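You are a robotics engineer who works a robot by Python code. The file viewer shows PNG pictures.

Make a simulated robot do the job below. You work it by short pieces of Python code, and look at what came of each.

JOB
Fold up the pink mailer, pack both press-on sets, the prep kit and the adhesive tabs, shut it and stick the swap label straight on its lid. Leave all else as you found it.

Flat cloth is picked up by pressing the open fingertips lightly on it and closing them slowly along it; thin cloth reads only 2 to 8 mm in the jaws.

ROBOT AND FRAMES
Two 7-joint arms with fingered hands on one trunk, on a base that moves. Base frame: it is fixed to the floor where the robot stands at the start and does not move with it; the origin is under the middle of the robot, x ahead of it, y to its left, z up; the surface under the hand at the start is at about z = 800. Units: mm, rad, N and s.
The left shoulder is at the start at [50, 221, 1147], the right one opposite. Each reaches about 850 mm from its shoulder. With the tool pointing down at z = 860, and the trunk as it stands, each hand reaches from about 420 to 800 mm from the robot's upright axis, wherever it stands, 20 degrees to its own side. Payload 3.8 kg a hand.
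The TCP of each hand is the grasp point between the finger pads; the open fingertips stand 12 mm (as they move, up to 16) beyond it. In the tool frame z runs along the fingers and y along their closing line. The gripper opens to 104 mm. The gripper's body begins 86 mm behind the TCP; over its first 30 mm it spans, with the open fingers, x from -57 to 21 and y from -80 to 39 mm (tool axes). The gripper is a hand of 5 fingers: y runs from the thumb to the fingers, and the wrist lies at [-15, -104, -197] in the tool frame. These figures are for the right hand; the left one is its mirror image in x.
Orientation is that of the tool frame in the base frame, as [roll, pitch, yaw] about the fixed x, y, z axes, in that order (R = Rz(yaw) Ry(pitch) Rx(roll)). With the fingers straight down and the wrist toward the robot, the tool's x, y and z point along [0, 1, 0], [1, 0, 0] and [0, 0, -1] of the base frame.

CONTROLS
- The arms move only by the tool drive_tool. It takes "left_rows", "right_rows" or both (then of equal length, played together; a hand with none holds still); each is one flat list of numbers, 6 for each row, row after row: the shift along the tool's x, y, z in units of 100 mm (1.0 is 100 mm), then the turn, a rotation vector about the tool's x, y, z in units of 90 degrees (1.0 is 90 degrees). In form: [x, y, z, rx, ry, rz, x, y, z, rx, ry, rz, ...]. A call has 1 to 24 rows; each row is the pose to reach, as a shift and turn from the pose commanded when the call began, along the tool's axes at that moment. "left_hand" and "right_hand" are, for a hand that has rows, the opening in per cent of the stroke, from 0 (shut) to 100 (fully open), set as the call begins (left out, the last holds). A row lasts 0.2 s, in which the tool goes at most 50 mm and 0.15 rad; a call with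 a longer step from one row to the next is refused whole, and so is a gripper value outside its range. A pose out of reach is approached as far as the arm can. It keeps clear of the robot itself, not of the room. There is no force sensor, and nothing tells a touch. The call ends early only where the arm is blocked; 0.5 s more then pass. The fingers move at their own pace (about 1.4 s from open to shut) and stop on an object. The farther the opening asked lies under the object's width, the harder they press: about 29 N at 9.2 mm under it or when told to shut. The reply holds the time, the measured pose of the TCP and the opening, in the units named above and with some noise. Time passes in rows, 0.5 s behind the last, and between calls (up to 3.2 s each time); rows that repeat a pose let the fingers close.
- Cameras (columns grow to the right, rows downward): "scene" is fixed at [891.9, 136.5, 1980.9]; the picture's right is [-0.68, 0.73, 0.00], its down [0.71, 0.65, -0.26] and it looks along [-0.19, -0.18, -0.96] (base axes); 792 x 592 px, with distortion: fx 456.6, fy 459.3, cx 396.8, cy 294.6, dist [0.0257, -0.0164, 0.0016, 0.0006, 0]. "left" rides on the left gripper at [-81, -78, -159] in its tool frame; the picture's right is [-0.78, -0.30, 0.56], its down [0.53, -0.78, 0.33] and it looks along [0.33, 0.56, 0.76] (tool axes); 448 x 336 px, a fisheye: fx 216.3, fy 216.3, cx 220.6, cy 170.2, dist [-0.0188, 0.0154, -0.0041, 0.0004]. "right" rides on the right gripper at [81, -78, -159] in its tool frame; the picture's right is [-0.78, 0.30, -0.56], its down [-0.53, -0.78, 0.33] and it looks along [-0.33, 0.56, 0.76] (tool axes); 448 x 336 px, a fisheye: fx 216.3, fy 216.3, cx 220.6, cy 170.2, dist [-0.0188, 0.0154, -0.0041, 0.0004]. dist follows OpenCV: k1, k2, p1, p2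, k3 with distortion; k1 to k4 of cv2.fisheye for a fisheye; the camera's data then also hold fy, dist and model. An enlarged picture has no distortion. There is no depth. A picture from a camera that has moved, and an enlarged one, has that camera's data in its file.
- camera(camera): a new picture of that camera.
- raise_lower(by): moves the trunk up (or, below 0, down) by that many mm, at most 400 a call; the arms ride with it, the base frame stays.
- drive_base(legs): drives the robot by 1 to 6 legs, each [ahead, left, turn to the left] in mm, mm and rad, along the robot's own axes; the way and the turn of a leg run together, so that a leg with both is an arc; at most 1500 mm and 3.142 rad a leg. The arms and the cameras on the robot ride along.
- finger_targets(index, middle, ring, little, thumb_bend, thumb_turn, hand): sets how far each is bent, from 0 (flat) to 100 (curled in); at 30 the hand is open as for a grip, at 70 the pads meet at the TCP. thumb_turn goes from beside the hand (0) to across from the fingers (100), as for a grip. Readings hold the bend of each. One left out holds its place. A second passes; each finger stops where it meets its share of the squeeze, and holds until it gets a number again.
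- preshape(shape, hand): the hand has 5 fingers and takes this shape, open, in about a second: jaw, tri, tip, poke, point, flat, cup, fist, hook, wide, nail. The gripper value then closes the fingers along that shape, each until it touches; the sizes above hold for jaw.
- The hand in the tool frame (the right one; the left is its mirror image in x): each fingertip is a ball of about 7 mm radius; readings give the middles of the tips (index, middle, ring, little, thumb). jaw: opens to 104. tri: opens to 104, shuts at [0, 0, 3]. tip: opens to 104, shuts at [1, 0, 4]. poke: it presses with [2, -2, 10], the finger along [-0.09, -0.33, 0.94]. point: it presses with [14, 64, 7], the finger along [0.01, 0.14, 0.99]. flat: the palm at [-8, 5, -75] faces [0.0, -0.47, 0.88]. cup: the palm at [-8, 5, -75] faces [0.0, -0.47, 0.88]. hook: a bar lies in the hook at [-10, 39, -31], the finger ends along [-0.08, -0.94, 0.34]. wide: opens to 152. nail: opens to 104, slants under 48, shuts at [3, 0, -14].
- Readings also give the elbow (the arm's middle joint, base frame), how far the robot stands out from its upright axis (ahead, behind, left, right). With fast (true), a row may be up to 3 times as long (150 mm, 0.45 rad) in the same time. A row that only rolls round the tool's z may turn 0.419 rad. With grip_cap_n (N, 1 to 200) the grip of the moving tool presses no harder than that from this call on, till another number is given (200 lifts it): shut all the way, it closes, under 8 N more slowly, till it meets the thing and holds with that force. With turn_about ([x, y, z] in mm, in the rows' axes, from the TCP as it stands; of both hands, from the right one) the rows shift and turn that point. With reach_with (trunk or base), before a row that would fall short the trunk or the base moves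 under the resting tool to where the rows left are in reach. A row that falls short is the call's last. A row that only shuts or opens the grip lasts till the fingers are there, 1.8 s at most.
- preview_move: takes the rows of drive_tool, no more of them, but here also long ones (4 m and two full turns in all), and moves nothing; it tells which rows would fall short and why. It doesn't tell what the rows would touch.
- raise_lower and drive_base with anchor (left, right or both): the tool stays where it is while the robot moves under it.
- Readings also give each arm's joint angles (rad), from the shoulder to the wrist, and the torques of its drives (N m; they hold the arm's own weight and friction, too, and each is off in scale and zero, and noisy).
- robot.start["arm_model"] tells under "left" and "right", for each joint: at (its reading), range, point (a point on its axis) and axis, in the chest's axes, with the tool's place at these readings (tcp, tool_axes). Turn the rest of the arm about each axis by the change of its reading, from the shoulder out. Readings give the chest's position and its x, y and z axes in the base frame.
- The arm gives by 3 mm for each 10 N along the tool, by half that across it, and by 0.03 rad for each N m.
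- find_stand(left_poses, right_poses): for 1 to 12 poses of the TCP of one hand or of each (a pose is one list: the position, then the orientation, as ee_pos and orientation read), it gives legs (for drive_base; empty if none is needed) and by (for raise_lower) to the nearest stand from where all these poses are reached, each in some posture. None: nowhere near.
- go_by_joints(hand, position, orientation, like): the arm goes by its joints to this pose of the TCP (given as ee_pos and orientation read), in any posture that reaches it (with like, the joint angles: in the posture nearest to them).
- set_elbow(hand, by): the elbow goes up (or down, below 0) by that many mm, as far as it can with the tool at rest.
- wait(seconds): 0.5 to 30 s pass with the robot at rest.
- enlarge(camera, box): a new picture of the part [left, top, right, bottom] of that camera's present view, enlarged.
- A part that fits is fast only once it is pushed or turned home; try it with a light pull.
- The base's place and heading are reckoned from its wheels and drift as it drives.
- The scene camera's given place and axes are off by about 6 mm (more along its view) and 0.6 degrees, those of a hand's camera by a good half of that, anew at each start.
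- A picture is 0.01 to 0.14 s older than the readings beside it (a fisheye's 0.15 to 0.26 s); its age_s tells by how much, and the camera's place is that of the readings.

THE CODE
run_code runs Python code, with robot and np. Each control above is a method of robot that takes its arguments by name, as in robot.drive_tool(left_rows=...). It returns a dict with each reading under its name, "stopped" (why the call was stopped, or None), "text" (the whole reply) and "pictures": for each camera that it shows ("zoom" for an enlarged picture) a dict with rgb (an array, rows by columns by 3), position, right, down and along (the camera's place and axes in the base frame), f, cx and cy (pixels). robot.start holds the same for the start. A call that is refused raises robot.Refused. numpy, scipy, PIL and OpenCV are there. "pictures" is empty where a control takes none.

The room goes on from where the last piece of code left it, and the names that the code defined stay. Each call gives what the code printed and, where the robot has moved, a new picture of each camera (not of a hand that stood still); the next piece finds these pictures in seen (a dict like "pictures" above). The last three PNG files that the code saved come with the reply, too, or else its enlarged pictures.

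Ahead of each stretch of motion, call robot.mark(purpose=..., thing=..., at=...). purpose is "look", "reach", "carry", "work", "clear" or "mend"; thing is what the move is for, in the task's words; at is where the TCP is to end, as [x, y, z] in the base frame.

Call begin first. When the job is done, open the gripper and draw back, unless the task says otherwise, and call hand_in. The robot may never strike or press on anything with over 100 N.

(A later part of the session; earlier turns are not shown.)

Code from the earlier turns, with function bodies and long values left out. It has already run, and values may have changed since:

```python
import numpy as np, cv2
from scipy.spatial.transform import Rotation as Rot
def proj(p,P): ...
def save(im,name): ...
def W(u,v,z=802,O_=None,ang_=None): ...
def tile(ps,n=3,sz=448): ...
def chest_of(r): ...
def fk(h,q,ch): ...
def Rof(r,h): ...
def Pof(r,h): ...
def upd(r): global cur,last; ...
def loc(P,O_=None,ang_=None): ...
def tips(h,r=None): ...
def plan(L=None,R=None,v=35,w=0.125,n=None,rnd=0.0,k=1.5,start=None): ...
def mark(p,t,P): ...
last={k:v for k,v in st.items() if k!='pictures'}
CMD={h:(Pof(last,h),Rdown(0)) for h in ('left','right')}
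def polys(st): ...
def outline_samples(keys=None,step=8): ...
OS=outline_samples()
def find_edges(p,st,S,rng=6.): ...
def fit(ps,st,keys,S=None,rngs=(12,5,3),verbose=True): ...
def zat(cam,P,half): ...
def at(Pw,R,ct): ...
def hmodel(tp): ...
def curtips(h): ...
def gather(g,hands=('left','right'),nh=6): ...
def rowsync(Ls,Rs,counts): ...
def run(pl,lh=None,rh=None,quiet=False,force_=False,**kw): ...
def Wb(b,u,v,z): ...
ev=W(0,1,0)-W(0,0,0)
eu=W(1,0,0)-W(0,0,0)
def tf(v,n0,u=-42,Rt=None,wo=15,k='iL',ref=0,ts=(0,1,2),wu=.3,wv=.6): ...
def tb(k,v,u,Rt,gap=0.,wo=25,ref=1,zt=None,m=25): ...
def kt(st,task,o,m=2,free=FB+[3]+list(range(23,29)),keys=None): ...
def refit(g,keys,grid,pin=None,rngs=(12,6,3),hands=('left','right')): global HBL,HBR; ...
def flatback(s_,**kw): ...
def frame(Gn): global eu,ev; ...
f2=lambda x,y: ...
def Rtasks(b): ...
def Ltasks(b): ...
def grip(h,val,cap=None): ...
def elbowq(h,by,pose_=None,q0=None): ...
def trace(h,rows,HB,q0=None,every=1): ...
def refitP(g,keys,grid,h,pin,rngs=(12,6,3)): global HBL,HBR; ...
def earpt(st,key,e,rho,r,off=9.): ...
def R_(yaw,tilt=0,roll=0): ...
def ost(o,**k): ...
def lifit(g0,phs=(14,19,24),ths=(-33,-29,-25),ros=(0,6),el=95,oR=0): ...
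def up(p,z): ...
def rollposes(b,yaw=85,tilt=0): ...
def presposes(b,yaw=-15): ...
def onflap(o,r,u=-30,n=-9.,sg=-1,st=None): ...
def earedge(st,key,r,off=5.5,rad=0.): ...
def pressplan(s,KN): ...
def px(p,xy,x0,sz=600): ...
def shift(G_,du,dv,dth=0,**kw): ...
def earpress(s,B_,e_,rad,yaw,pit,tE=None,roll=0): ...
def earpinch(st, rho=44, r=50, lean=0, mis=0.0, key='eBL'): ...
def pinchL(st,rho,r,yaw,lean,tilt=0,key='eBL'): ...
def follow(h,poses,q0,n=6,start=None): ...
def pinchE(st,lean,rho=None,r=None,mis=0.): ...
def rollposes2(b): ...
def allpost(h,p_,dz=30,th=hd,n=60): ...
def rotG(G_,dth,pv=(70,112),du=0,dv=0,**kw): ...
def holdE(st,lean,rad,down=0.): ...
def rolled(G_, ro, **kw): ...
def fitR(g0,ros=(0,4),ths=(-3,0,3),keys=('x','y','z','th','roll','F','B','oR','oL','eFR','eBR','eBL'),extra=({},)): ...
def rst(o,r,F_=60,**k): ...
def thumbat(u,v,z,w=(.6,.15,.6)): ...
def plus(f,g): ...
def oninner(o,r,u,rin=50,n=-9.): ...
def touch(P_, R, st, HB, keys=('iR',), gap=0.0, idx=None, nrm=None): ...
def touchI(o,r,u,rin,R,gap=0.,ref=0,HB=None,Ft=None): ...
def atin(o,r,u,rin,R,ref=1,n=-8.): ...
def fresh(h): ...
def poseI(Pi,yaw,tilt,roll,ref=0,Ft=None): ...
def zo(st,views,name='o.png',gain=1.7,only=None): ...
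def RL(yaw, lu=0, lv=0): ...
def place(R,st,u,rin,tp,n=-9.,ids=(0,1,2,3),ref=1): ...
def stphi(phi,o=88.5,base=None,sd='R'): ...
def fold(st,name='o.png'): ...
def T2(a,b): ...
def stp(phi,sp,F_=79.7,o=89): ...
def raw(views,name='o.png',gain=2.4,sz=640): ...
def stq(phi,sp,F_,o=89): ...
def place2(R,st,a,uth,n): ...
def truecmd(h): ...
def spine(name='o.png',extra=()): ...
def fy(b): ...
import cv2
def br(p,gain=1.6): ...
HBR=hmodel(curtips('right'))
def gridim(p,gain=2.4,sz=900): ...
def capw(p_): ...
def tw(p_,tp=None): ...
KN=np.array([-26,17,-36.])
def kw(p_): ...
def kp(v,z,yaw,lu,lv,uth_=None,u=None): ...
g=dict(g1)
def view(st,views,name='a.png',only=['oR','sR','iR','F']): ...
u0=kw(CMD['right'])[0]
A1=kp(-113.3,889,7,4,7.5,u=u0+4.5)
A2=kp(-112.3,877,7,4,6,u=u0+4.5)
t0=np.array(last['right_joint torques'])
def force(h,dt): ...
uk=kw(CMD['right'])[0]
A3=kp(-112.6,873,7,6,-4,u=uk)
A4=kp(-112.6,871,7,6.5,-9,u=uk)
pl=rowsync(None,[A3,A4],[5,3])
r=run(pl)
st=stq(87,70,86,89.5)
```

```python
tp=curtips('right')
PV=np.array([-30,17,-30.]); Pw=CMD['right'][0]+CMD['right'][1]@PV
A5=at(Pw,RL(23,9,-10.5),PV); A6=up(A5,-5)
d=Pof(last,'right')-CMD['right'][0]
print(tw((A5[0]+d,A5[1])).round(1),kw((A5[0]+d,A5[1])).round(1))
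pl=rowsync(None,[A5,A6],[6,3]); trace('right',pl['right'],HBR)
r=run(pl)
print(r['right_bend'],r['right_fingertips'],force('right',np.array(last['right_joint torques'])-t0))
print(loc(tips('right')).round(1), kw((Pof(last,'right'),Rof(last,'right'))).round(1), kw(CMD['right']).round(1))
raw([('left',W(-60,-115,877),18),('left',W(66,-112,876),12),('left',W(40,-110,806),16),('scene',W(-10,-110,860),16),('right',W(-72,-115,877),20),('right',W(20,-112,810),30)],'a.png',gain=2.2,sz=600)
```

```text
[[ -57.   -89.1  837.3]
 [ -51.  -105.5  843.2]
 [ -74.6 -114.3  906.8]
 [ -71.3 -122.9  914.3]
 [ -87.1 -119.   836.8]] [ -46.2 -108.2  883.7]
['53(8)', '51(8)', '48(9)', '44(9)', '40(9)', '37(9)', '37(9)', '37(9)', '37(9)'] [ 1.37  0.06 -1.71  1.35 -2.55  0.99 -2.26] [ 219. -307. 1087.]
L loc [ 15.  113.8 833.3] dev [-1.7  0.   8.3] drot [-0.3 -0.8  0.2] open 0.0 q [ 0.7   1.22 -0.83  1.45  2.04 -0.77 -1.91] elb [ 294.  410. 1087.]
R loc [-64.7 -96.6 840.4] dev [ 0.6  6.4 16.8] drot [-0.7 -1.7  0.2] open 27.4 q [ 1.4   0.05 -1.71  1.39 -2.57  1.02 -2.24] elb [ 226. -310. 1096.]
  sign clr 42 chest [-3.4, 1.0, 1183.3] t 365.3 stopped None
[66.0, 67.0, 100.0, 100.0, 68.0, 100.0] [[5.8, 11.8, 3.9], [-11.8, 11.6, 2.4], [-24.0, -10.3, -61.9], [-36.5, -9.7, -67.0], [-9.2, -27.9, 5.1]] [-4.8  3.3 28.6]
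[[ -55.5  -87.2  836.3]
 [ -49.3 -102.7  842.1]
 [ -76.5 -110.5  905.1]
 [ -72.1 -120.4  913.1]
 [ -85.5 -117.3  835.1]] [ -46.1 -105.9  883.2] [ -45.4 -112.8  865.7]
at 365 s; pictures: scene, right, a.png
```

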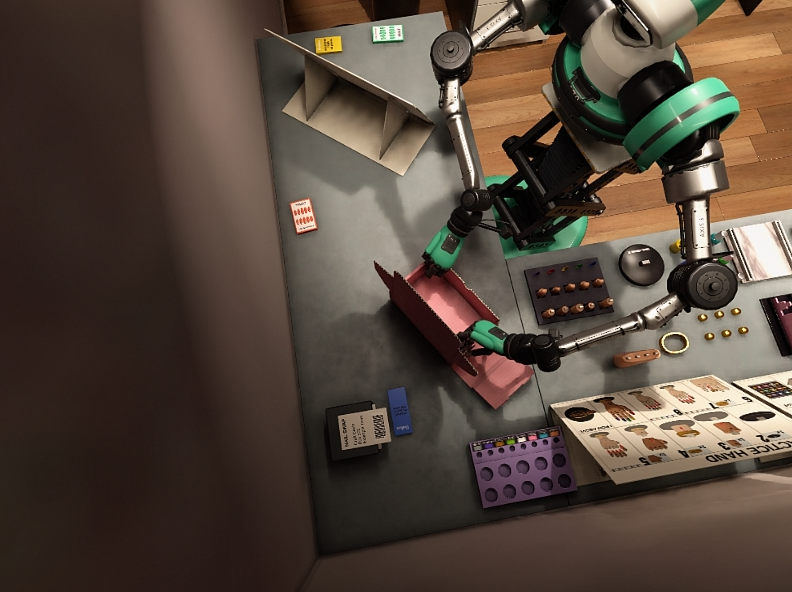

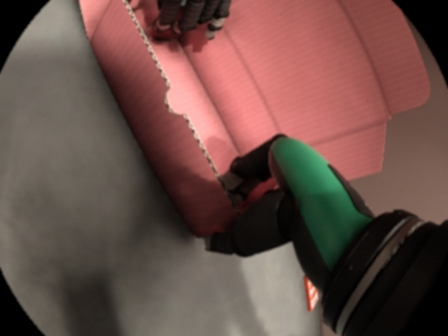

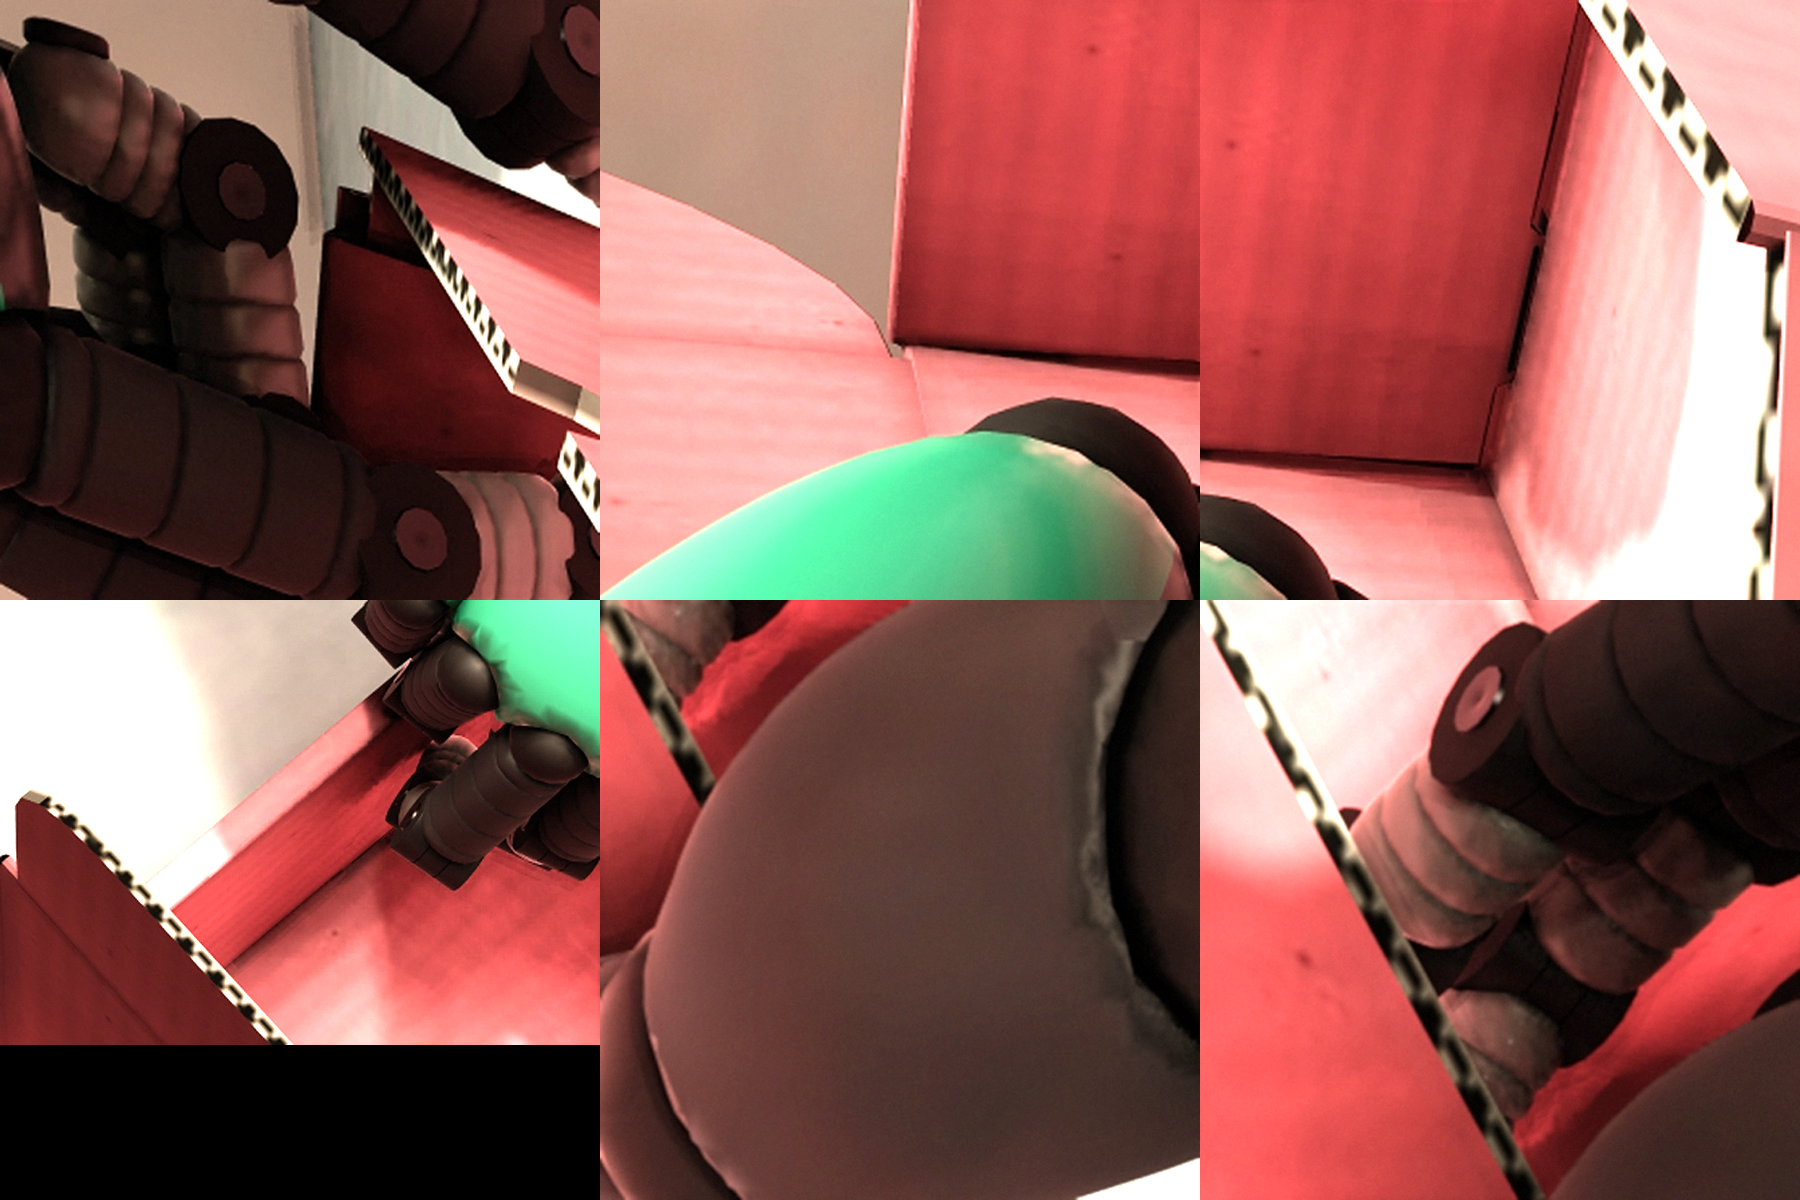

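```python
g1=refit(dict(g,F=84,sR=75,iR=87+180-90-75,oR=90),['x','y','th','oL','F'],{'th':[-7,-6,-5],'F':[82,85]})
st=dict(g1)
def crop(cam,P_,mm,sz=600,st=None,gain=2.4,only=('oR','sR','iR','F','base'),pts=()):
    p=zat(cam,P_,8); uv=proj(p,P_)[0]; d=np.linalg.norm(P_-np.array(p['position'])); hw=mm*p['f']/d
    q=dict(p); s=sz/(2*hw); M=np.array([[s,0,sz/2-s*uv[0]],[0,s,sz/2-s*uv[1]]])
    im=cv2.warpAffine(np.clip(p['rgb']*float(gain),0,255).astype('uint8'),M,(sz,sz),flags=cv2.INTER_CUBIC)
    if st is not None:
        for k,Q in polys(st).items():
            if k not in only: continue
            P2=np.vstack([Q[i]+(Q[(i+1)%len(Q)]-Q[i])*np.linspace(0,1,8)[:,None] for i in range(len(Q))])
            u2=proj(p,P2)*s+M[:,2]; cv2.polylines(im,[np.clip(u2*8,-1e6,1e6).round().astype(np.int32)],True,(255,255,0) if k[0] in 'osi' else (0,255,0),1,cv2.LINE_AA,3)
    for X in pts:
        u2=proj(p,X)[0]*s+M[:,2]; cv2.circle(im,(int(u2[0]),int(u2[1])),3,(0,200,255),-1)
    return im
sl=[Wb(st,u,v,804.5) for u in (25,54) for v in (-110.3,-113.7)]
ims=[crop('left',Wb(st,40,-112,806),28),crop('left',Wb(st,40,-112,806),28,st=st,pts=sl),crop('left',Wb(st,-72,-115,875),16,st=st,gain=4),crop('scene',Wb(st,-15,-112,860),35,st=st,gain=1.3,pts=[Pof(last,'right')+Rof(last,'right')@KN]),crop('left',Wb(st,70,-112,875),14,st=st),crop('scene',Wb(st,76,-118,840),25,st=st,gain=2)]
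save(tile(ims,3,600),'a.png')
```

```text
{'x': 619.34, 'y': 43.48, 'th': -6.46, 'oL': 10.05, 'F': 87.11} n 124 rms 0.62
at 365 s; pictures: a.png
```

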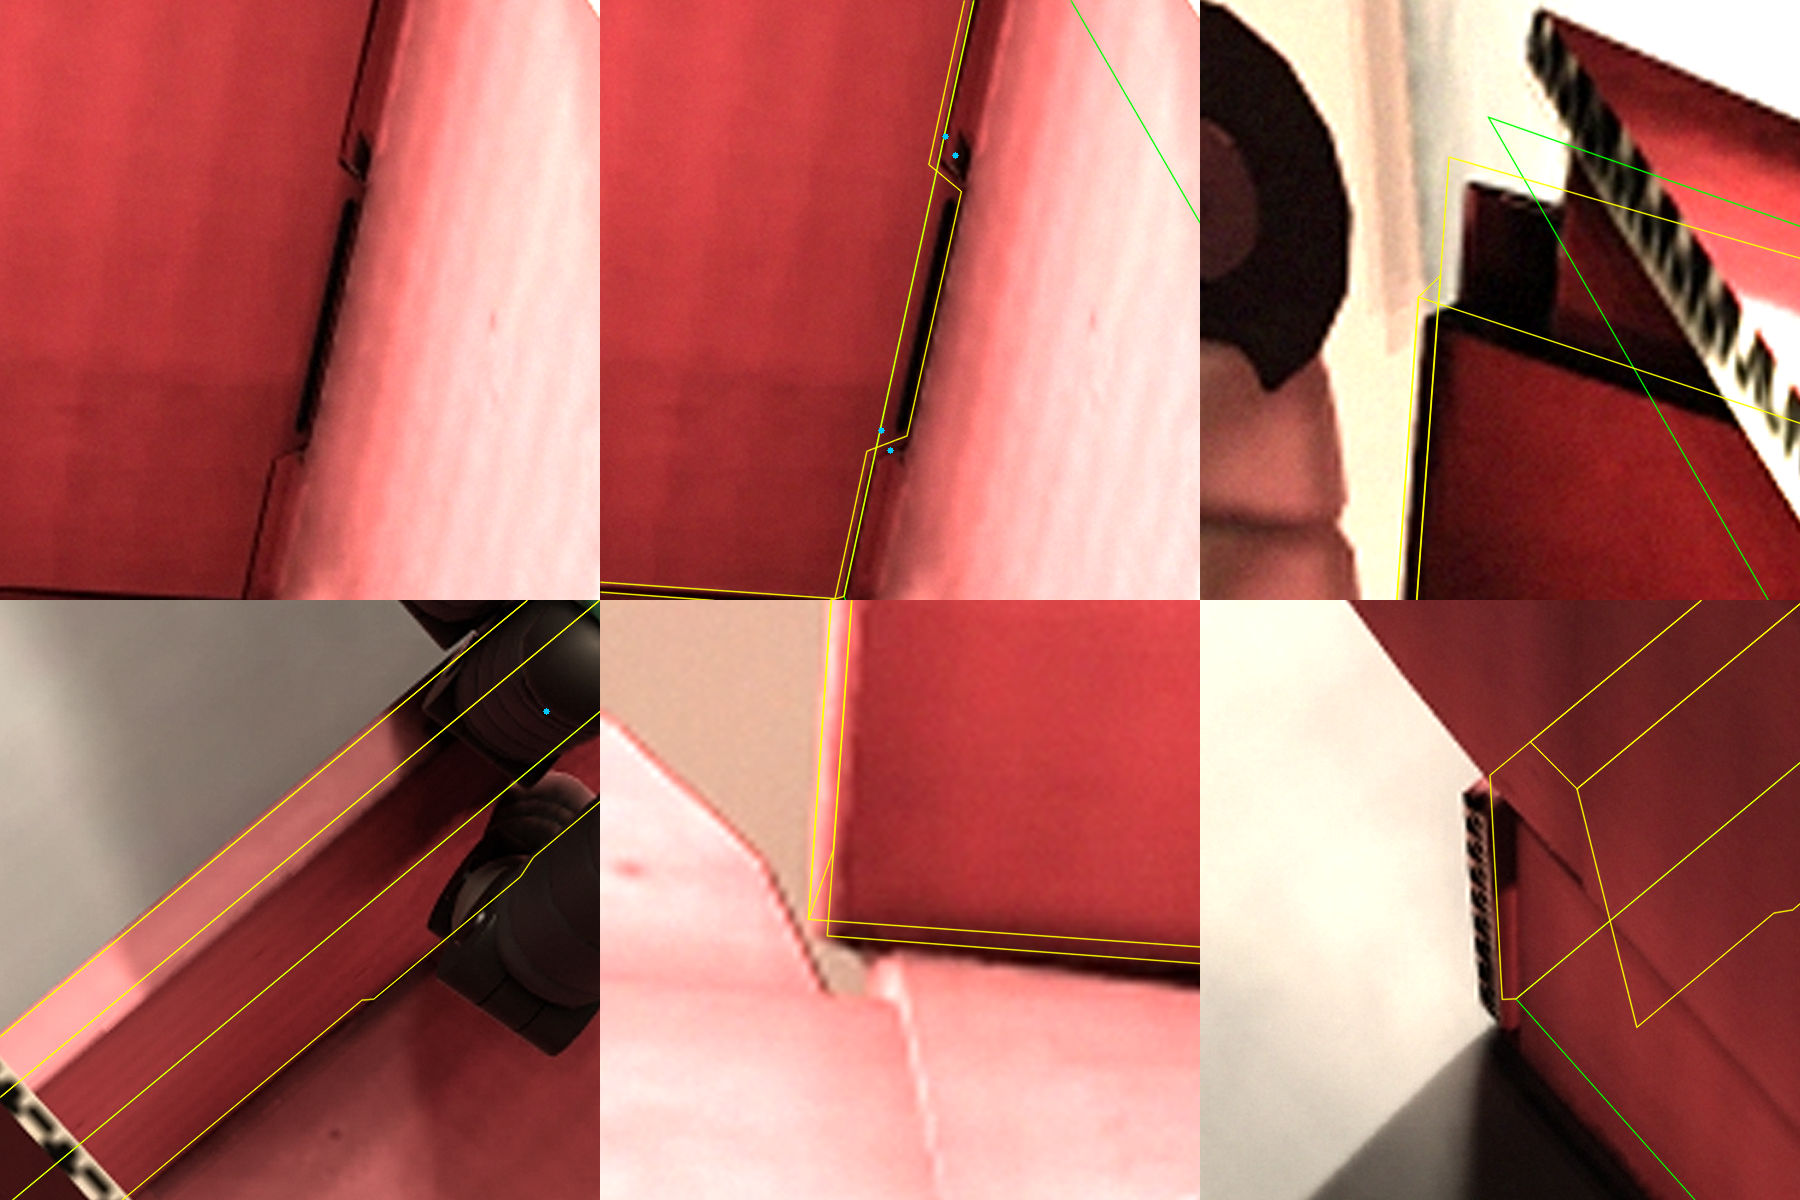

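```python
g=dict(g1,F=82); frame(g)
Pw=CMD['right'][0]+CMD['right'][1]@PV
A7=at(Pw+ev*1.0,RL(29,9.5,-14),PV); A8=up(A7,-1.8)
L3=up(CMD['left'],10)
pl=rowsync([L3,L3],[A7,A8],[4,2]); trace('right',pl['right'],HBR)
r=run(pl)
print(r['right_bend'],r['right_fingertips'],force('right',np.array(last['right_joint torques'])-t0))
print(loc(tips('right')).round(1), kw((Pof(last,'right'),Rof(last,'right'))).round(1), kw(CMD['right']).round(1))
st=stq(90,88,82,90)
def six(st,name='a.png'):
    ims=[crop('left',Wb(st,40,-112,806),28),crop('left',Wb(st,-30,-112,860),70,gain=3),crop('left',Wb(st,-72,-115,875),16,st=st,gain=4),crop('scene',Wb(st,-15,-112,860),35,st=st,gain=1.3),crop('left',Wb(st,70,-112,875),14,st=st),crop('scene',Wb(st,76,-118,840),25,st=st,gain=2)]
    save(tile(ims,3,600),name)
six(st)
```

```text
['37(9)', '37(9)', '37(9)', '37(9)', '37(9)', '37(9)'] [ 1.4   0.05 -1.74  1.34 -2.49  0.97 -2.39] [ 222. -306. 1095.]
L loc [ 15.5 114.1 836.7] dev [-1.2 -0.1  1.7] drot [-0.  -0.1 -0.2] open 0.0 q [ 0.71  1.22 -0.83  1.45  2.03 -0.79 -1.89] elb [ 291.  410. 1089.]
R loc [ -64.  -105.1  827.6] dev [2.4 1.9 6.4] drot [-0.6 -0.4  0.3] open 27.4 q [ 1.42  0.05 -1.74  1.36 -2.49  0.99 -2.38] elb [ 228. -306. 1101.]
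  sign clr 37 chest [0.2, -0.1, 1182.0] t 367.7 stopped None
[66.0, 67.0, 100.0, 100.0, 68.0, 100.0] [[5.8, 11.8, 3.9], [-11.8, 11.6, 2.4], [-24.6, -9.7, -64.6], [-35.6, -8.2, -68.8], [-9.2, -27.9, 5.1]] [-1.8  2.3 11.5]
[[ -56.   -95.3  822.4]
 [ -48.  -109.6  829.2]
 [ -71.8 -114.4  896.4]
 [ -65.9 -121.6  903.7]
 [ -82.7 -128.2  824.8]] [ -43.2 -109.   870.2] [ -45.3 -111.4  863.6]
at 368 s; pictures: scene, right, a.png
```

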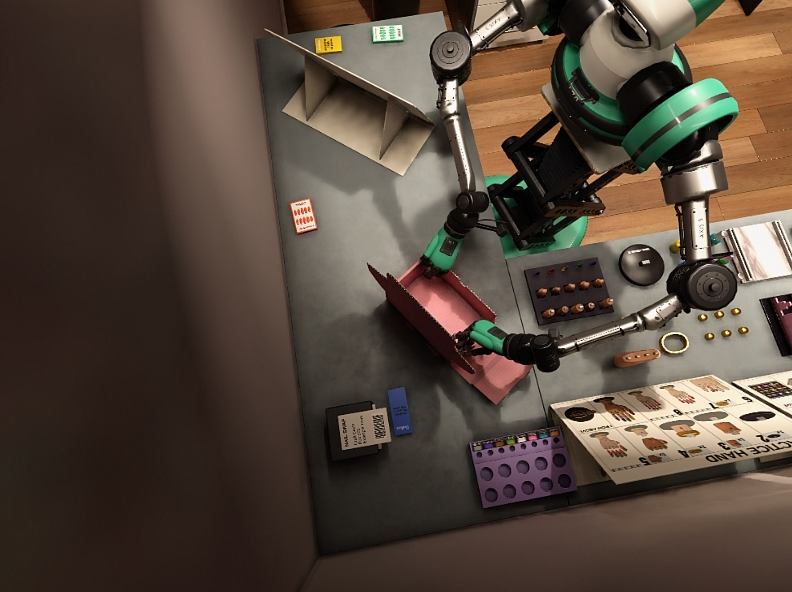

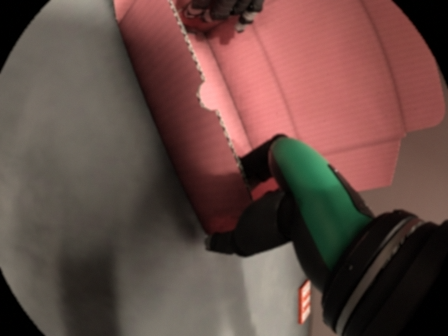

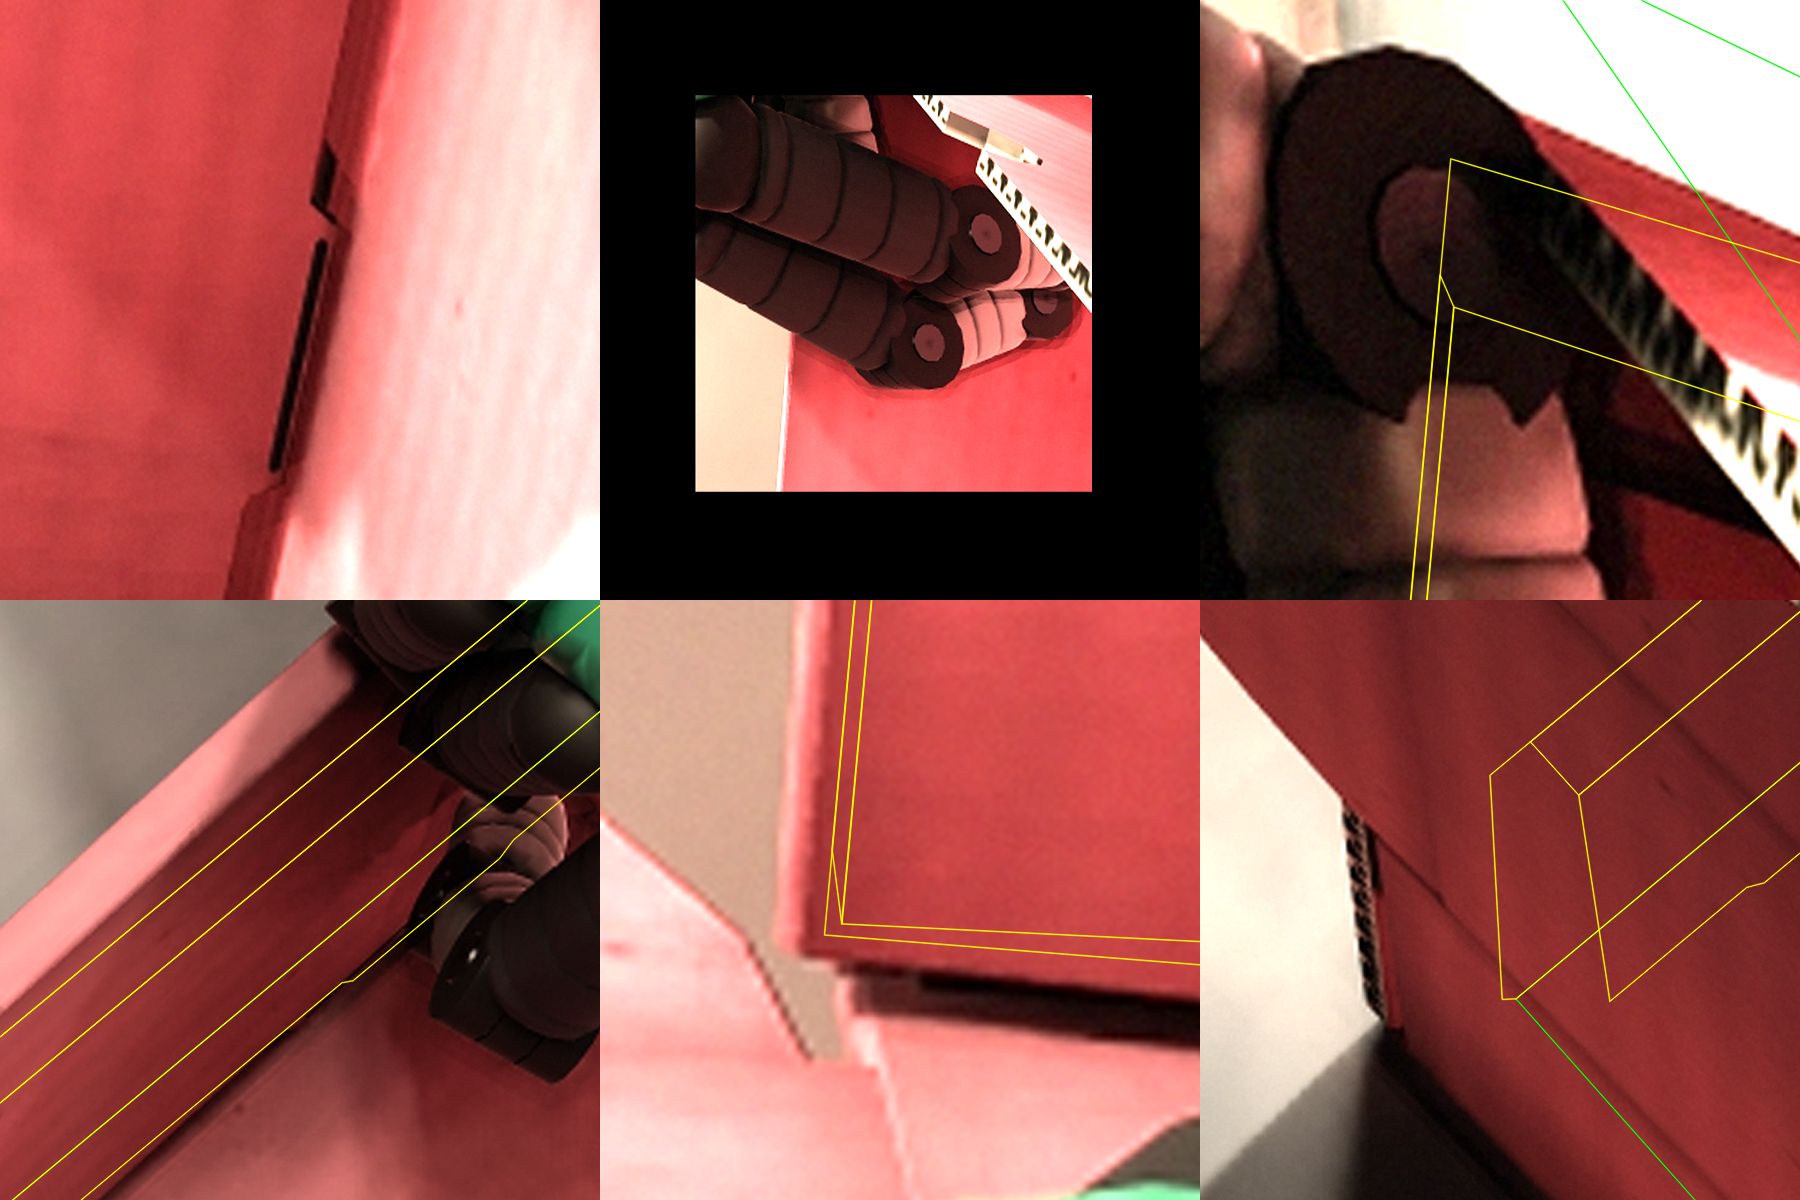

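```python
g0=dict(stq(83,60,82,89),B=88)
g1=refit(g0,['x','y','th','oL'],{'th':[-6,-5,-4,-3,-2],'x':[619,622,625],'y':[42,39,36,33]})
g=dict(g1); frame(g)
print(loc(tips('right')).round(1), kw((Pof(last,'right'),Rof(last,'right'))).round(1), kw(CMD['right']).round(1)); print(loc(tips('left')).round(1))
view(g,[('left',W(-40,-112,875),30),('right',W(-60,-80,865),80),('scene',W(-30,-110,880),24),('left',W(30,-110,830),36),('left',W(-60,100,850),110),('scene',W(50,110,840),30)],only=None)
```

```text
{'x': 624.3, 'y': 32.73, 'th': -5.55, 'oL': 8.31} n 74 rms 0.83
[[ -63.5  -84.2  822.4]
 [ -55.7  -98.6  829.2]
 [ -79.6 -103.   896.4]
 [ -73.8 -110.4  903.7]
 [ -90.7 -116.7  824.8]] [-50.9 -98.1 870.2] [ -53.  -100.5  863.6]
[[  9.3 124.2 831.4]
 [ 21.6 121.2 838.6]
 [ 34.9 117.8 851.3]
 [ 34.3  81.9 870.2]
 [ 17.7 135.  837.3]]
at 368 s; pictures: a.png
```

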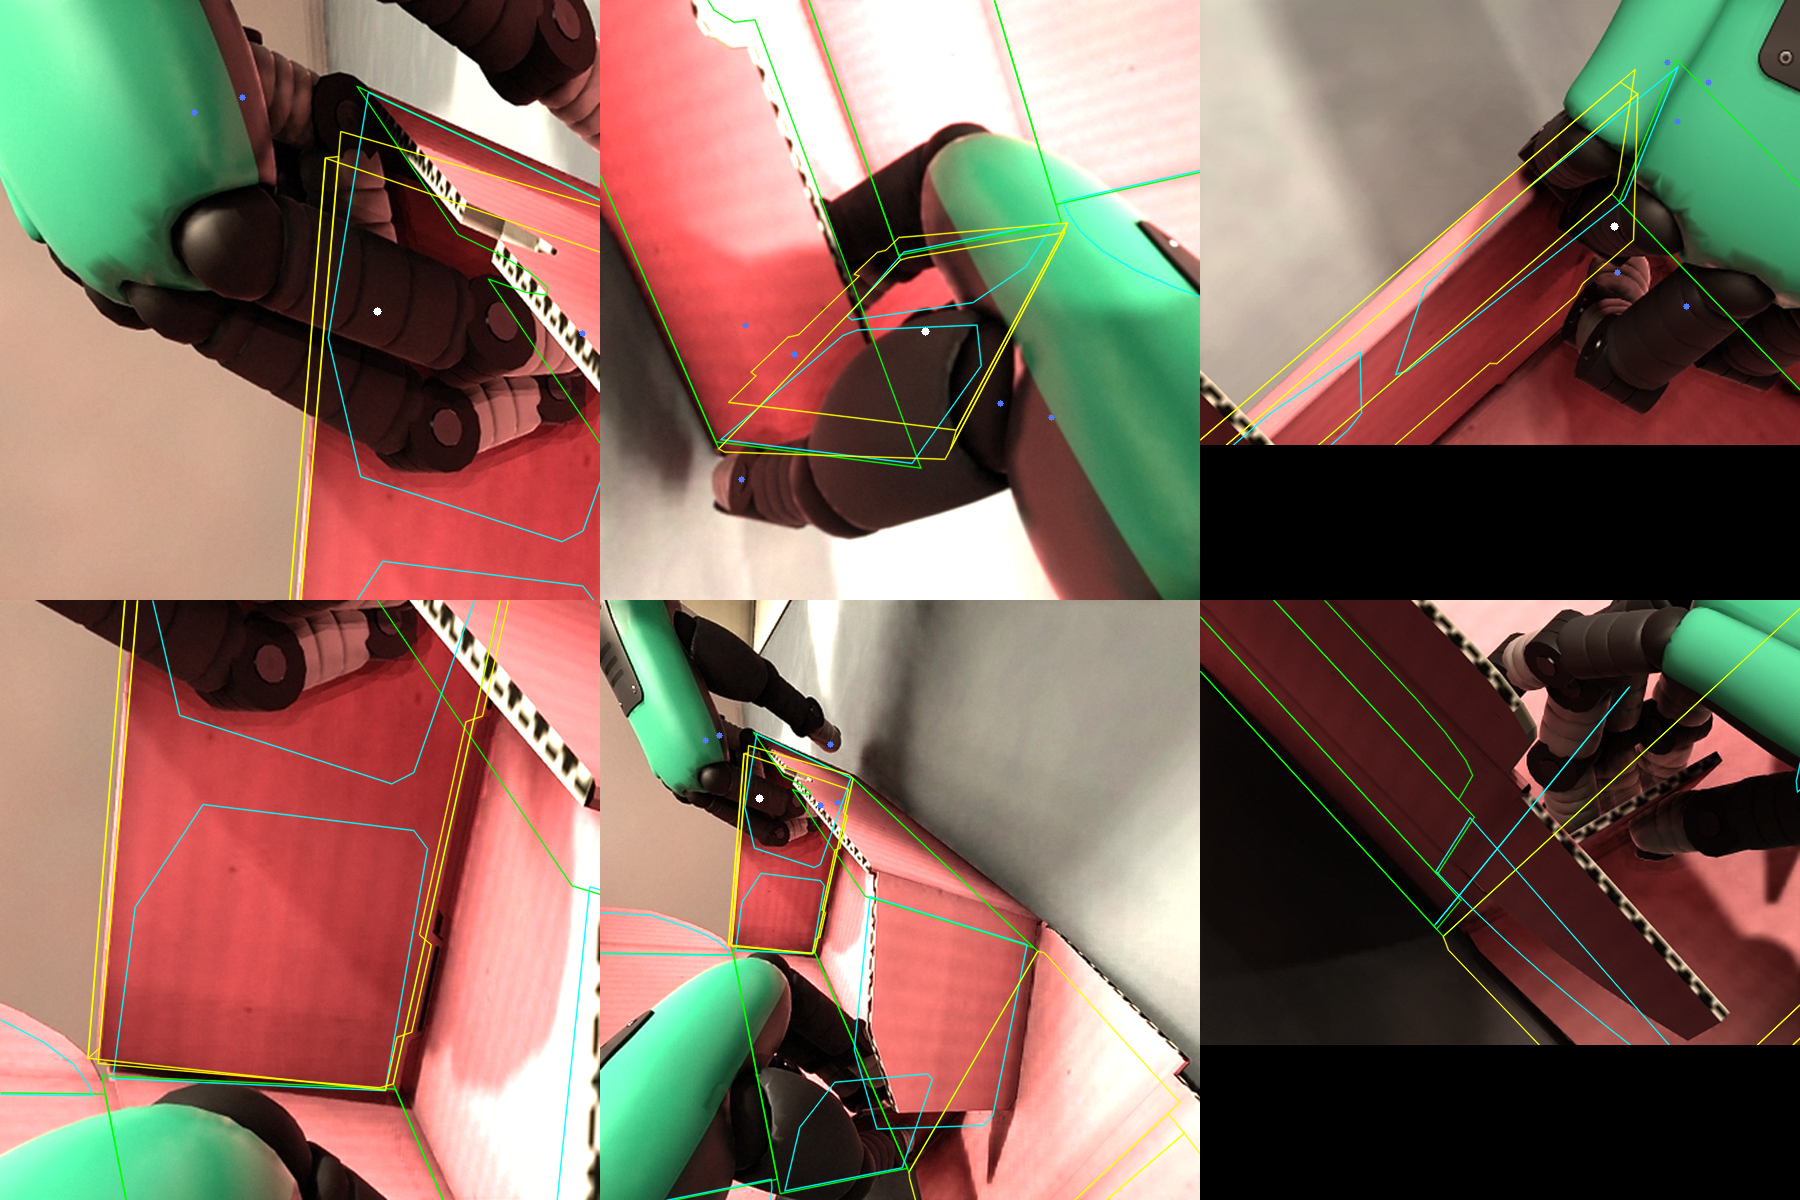

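```python
gprev=dict(g,x=619.34,y=43.48,th=-6.46)
ps=gather(g)
best=[]
for th in np.arange(-6.5,0.1,1.0):
  for dv in (0,-2,-4,-6):
    for du in (-2,0,2):
      c=Wb(gprev,74,115,0)[:2]; a=np.radians(th); e1=np.array([np.cos(a),np.sin(a)]); e2=np.array([-e1[1],e1[0]])
      o_=c-e1*(74-du)-e2*(115-dv); g2=dict(g,x=o_[0],y=o_[1],th=th,oL=10,oR=87,B=88)
      best.append((sum(len(find_edges(p,g2,OS,3)) for p in ps),th,du,dv,g2))
best.sort(key=lambda x:-x[0]); print([b[:4] for b in best[:6]])
g1=fit(ps,best[0][4],['x','y','th','oL','oR','B'],rngs=(5,3,3))
g=dict(g1); frame(g)
print(loc(tips('right')).round(1), kw((Pof(last,'right'),Rof(last,'right'))).round(1), kw(CMD['right']).round(1)); print(loc(tips('left')).round(1))
view(g,[('left',W(-40,-112,875),30),('right',W(-60,-80,865),80),('scene',W(-30,-110,880),24),('left',W(30,-110,830),36),('left',W(-60,100,850),110),('scene',W(74,-110,840),30)],only=None)
```

```text
[(76, np.float64(-3.5), 2, -4), (69, np.float64(-4.5), -2, -6), (64, np.float64(-3.5), 2, -6), (63, np.float64(-4.5), 0, -6), (63, np.float64(-3.5), -2, -4), (61, np.float64(-4.5), 2, -6)]
{'x': 626.83, 'y': 33.04, 'th': -3.82, 'oL': 9.65, 'oR': 101.22, 'B': 90.71} n 88 rms 0.68
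[[ -68.5  -82.7  822.4]
 [ -61.1  -97.3  829.2]
 [ -85.1 -101.   896.4]
 [ -79.6 -108.6  903.7]
 [ -96.7 -114.3  824.8]] [-56.3 -97.  870.2] [-58.5 -99.3 863.6]
[[ 10.5 123.4 831.4]
 [ 22.7 120.  838.6]
 [ 36.  116.2 851.3]
 [ 34.3  80.4 870.2]
 [ 19.2 133.9 837.3]]
at 368 s; pictures: a.png
```

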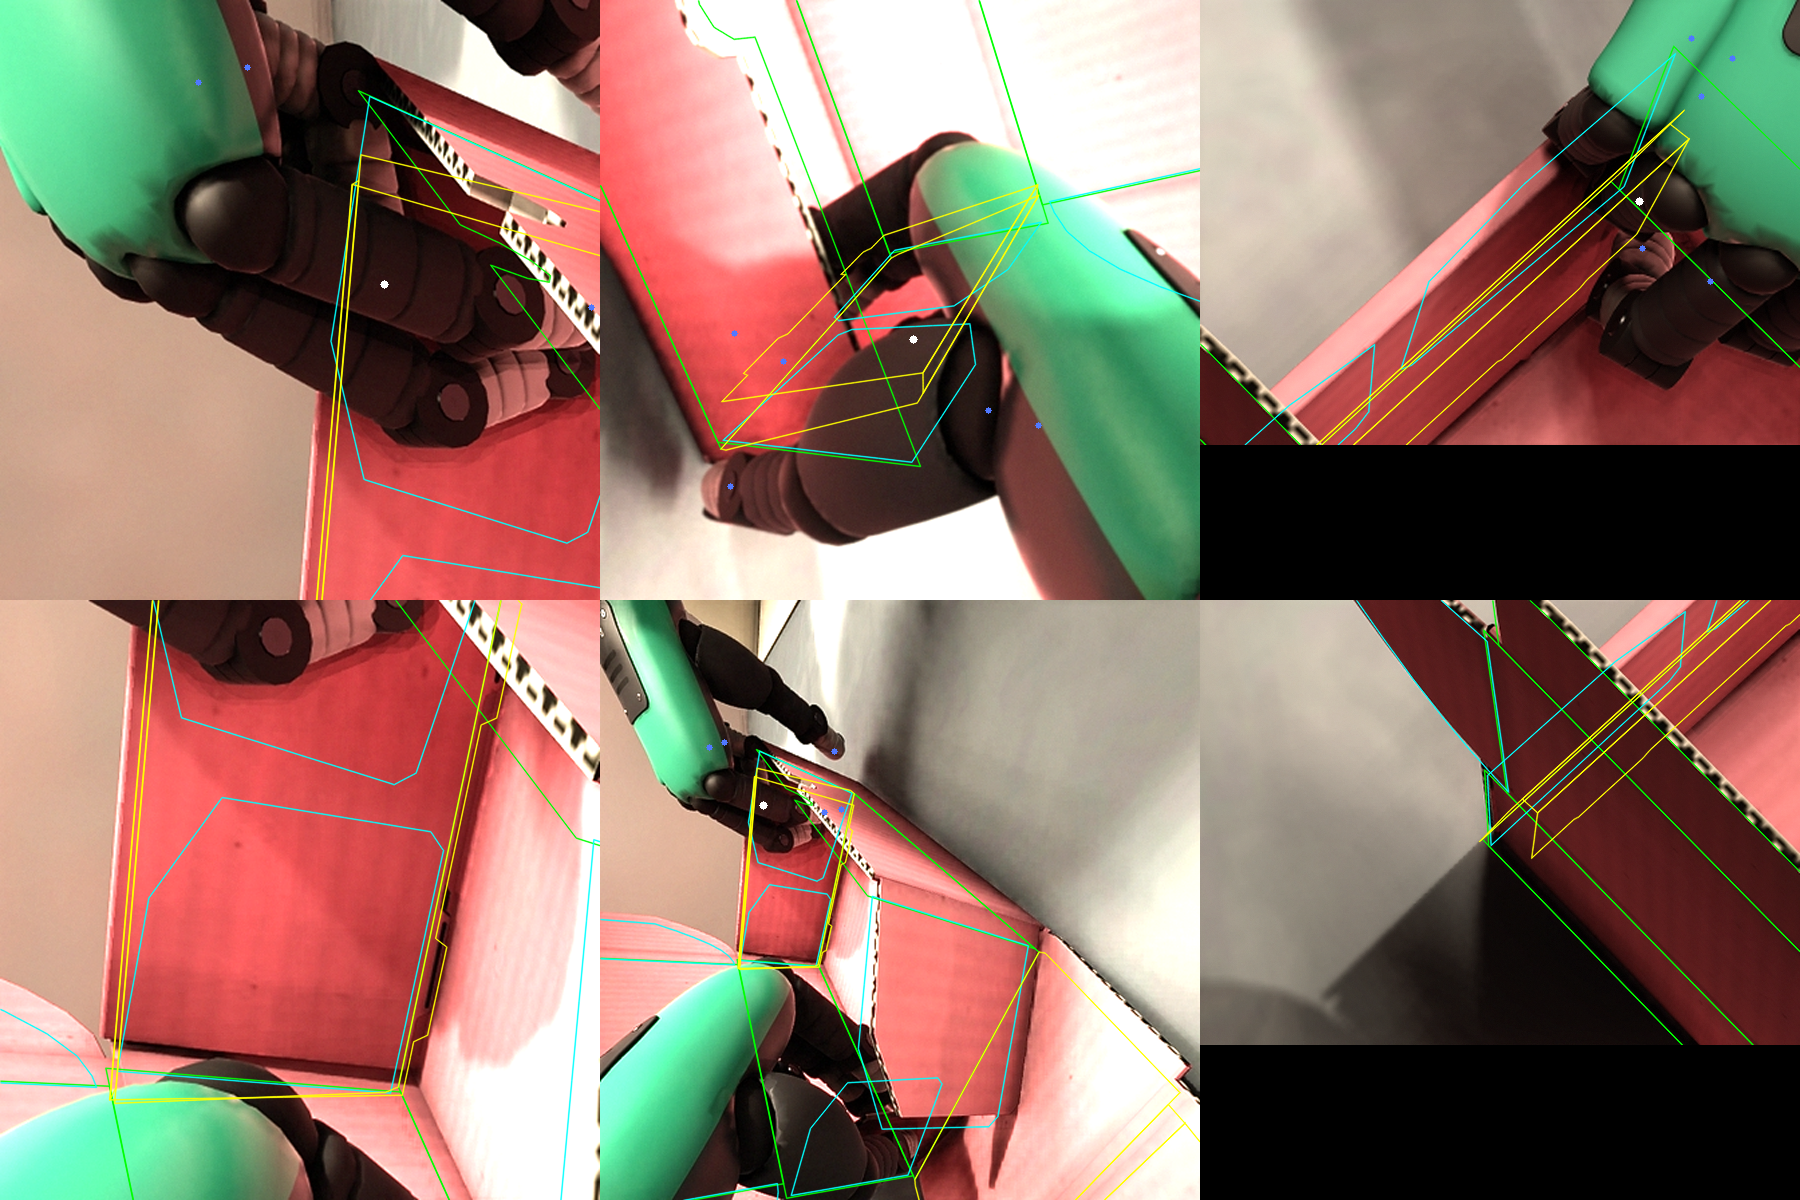

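```python
S_low=outline_samples(keys=['F','oL','iL','oR','eFL'],step=5)
best=[]
for th in np.arange(-7.5,-1.4,1.0):
  for dv in (0,-3,-6,-9):
    for du in (-6,-3,0,3):
      c=Wb(gprev,74,115,0)[:2]; a=np.radians(th); e1=np.array([np.cos(a),np.sin(a)]); e2=np.array([-e1[1],e1[0]])
      o_=c-e1*(74-du)-e2*(115-dv); g2=dict(g,x=o_[0],y=o_[1],th=th,oL=10,oR=88,B=88,F=82)
      best.append((sum(len(find_edges(p,g2,S_low,3)) for p in ps),th,du,dv,g2))
best.sort(key=lambda x:-x[0]); print([b[:4] for b in best[:6]])
g1=fit(ps,best[0][4],['x','y','th','oL'],S=S_low,rngs=(5,3,3))
g1=fit(ps,g1,['B'],S=outline_samples(keys=['lid','T','dL','dR']),rngs=(14,6,3))
g=dict(g1); frame(g)
print(loc(tips('right')).round(1), kw((Pof(last,'right'),Rof(last,'right'))).round(1), kw(CMD['right']).round(1)); print(loc(tips('left')).round(1))
view(g,[('left',W(-40,-112,875),30),('right',W(-60,-80,865),80),('scene',W(-30,-110,880),24),('left',W(30,-110,830),36),('left',W(-60,100,850),110),('scene',W(74,-110,840),30)],only=None)
```

```text
[(102, np.float64(-4.5), -3, -6), (101, np.float64(-4.5), -3, -9), (91, np.float64(-3.5), 3, -6), (89, np.float64(-5.5), -3, -9), (83, np.float64(-4.5), 3, -6), (80, np.float64(-5.5), 0, -9)]
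{'x': 619.45, 'y': 33.67, 'th': -4.16, 'oL': 11.46} n 101 rms 0.82
{'B': 87.7} n 7 rms 0.41
[[ -60.6  -83.2  822.4]
 [ -53.1  -97.8  829.2]
 [ -77.1 -101.6  896.4]
 [ -71.6 -109.1  903.7]
 [ -88.6 -115.   824.8]] [-48.3 -97.4 870.2] [-50.5 -99.7 863.6]
[[ 17.2 123.3 831.4]
 [ 29.4 120.  838.6]
 [ 42.7 116.3 851.3]
 [ 41.2  80.5 870.2]
 [ 25.8 133.9 837.3]]
at 368 s; pictures: a.png
```

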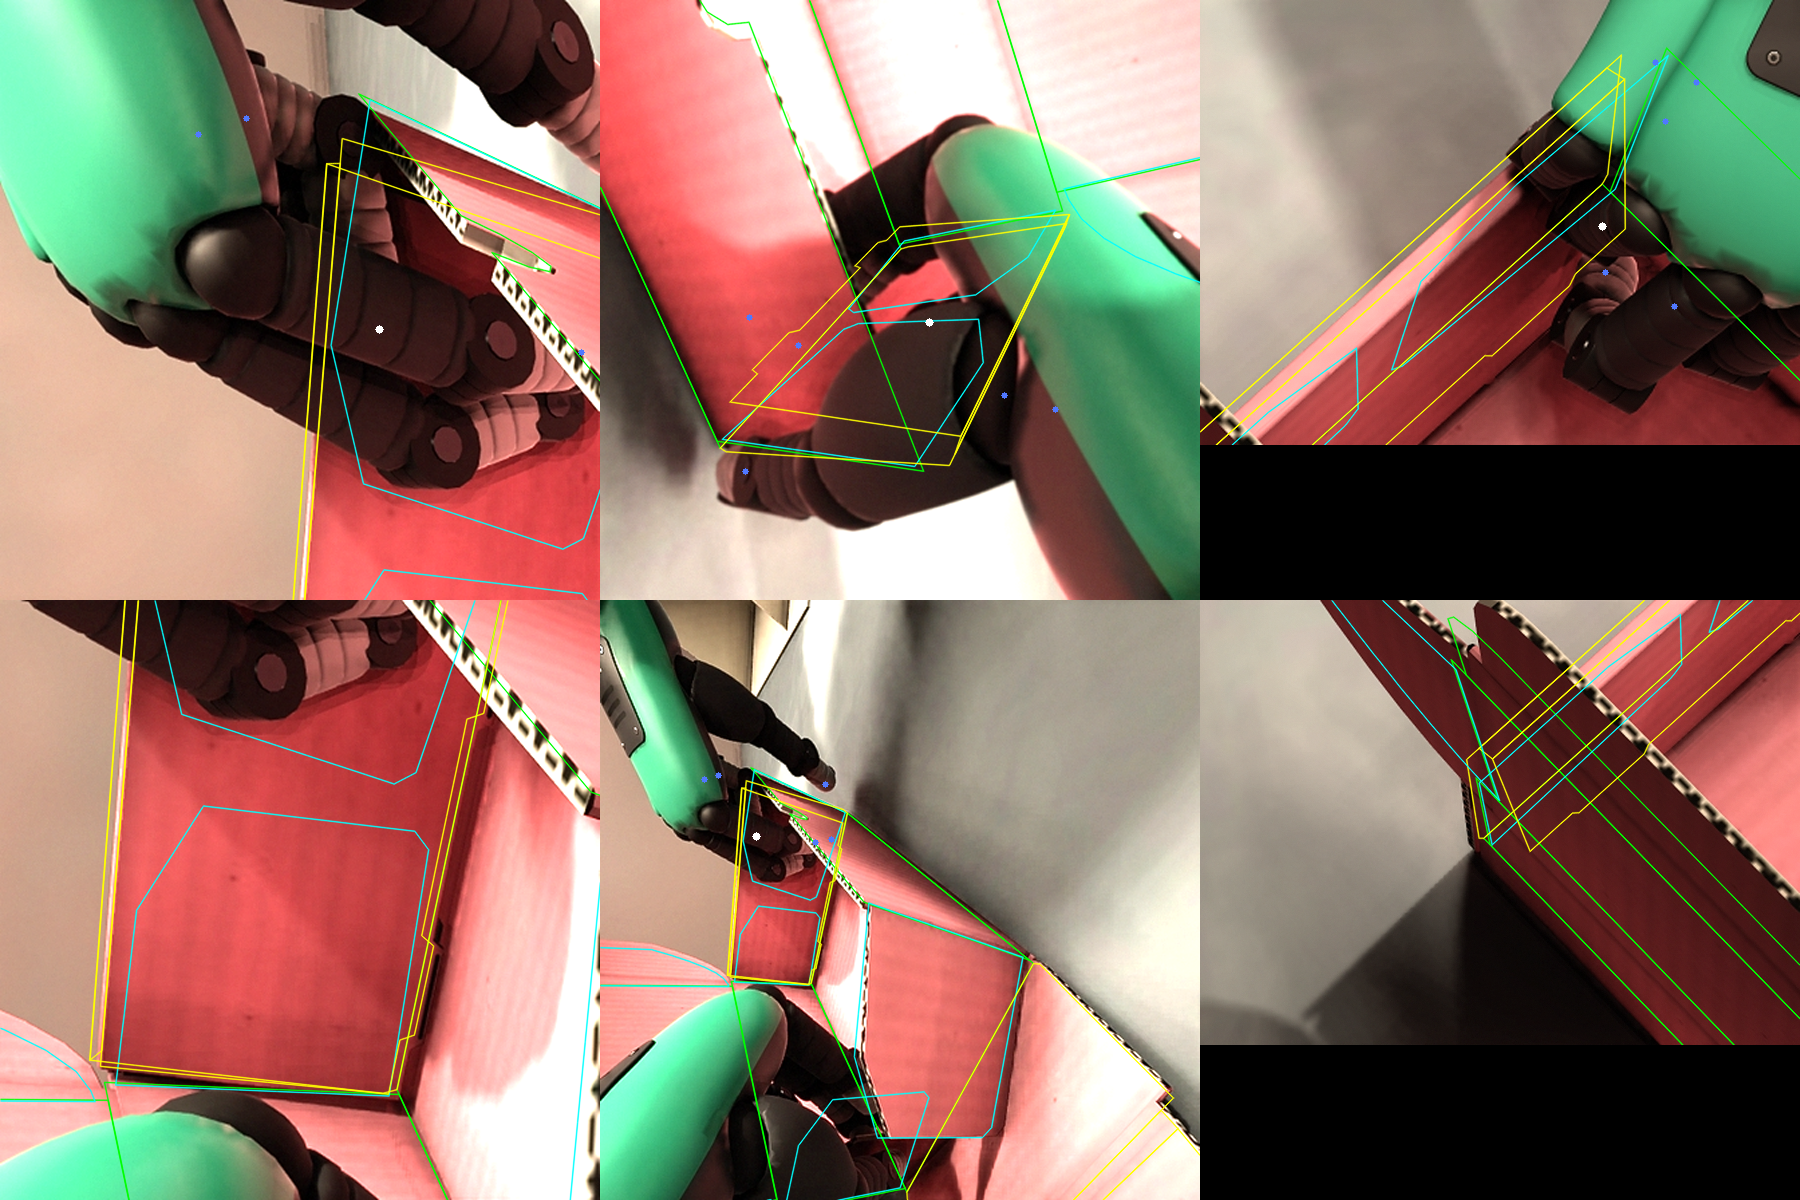

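```python
mark('mend','pink mailer: lock the right side wall',CMD['right'][0])
r=upd(robot.finger_targets(thumb_bend=42,hand='right'))
print(r['right_bend'],r['right_fingertips'],force('right',np.array(last['right_joint torques'])-t0))
tp=curtips('right'); HBR=hmodel(tp)
print(loc(tips('right')).round(1))
print(np.degrees(Rot.from_matrix(CMD['right'][1]@RL(26.7,9.5,-14).T).as_rotvec()).round(1))
def mp(u,v,z,yaw,lu,lv): return at(W(u,v,z),RL(yaw,lu,lv),tp[1])
for yaw,lu,lv in ((40,4,0),(40,8,-2),(44,8,0),(36,6,-3)):
    A=mp(-15,-104,846,yaw,lu,lv); print(yaw,lu,lv,kw(A).round(1),tw(A)[[0,4]].round(1)); trace('right',plan(R=[A],n=6)['right'],HBR,every=5)
```

```text
[66.0, 68.0, 100.0, 100.0, 44.0, 100.0] [[5.8, 11.8, 3.9], [-11.8, 11.6, 2.4], [-24.6, -9.7, -64.6], [-35.6, -8.2, -68.8], [-10.1, -42.1, 2.8]] [-2.4  2.1 12. ]
[[ -60.3  -83.1  822.3]
 [ -52.8  -97.6  829.1]
 [ -77.  -101.5  896.2]
 [ -71.4 -109.   903.6]
 [-100.7 -121.9  826.8]]
[-0.3  0.6 -0.1]
40 4 0 [  -4.4 -111.4  885.2] [[ -26.   -90.4  843.7]
 [ -57.1 -137.2  842.7]]
['31(9)', '2(9) m0.00'] [ 1.51  0.08 -1.76  1.12 -1.78  0.63 -3.  ] [ 229. -320. 1123.]
40 8 -2 [  -7.2 -110.   886.1] [[ -25.8  -90.5  842.5]
 [ -56.8 -137.4  840.9]]
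['31(9)', '1(9)'] [ 1.43  0.11 -1.66  1.19 -2.03  0.67 -2.92] [ 222. -326. 1104.]
44 8 0 [  -6.7 -110.5  885.9] [[ -26.8  -91.2  842.8]
 [ -54.4 -140.1  840.1]]
['30(9)', '24(9) m0.00'] [ 1.69  0.05 -2.06  1.17 -1.57  0.39 -3.  ] [ 236. -315. 1167.]
36 6 -3 [  -6.4 -110.2  885.9] [[ -25.   -89.8  842.7]
 [ -59.2 -134.4  842.5]]
['31(9)', '6(9)'] [ 1.43  0.09 -1.64  1.17 -2.07  0.73 -2.83] [ 225. -319. 1103.]
at 369 s; pictures: scene, right
```

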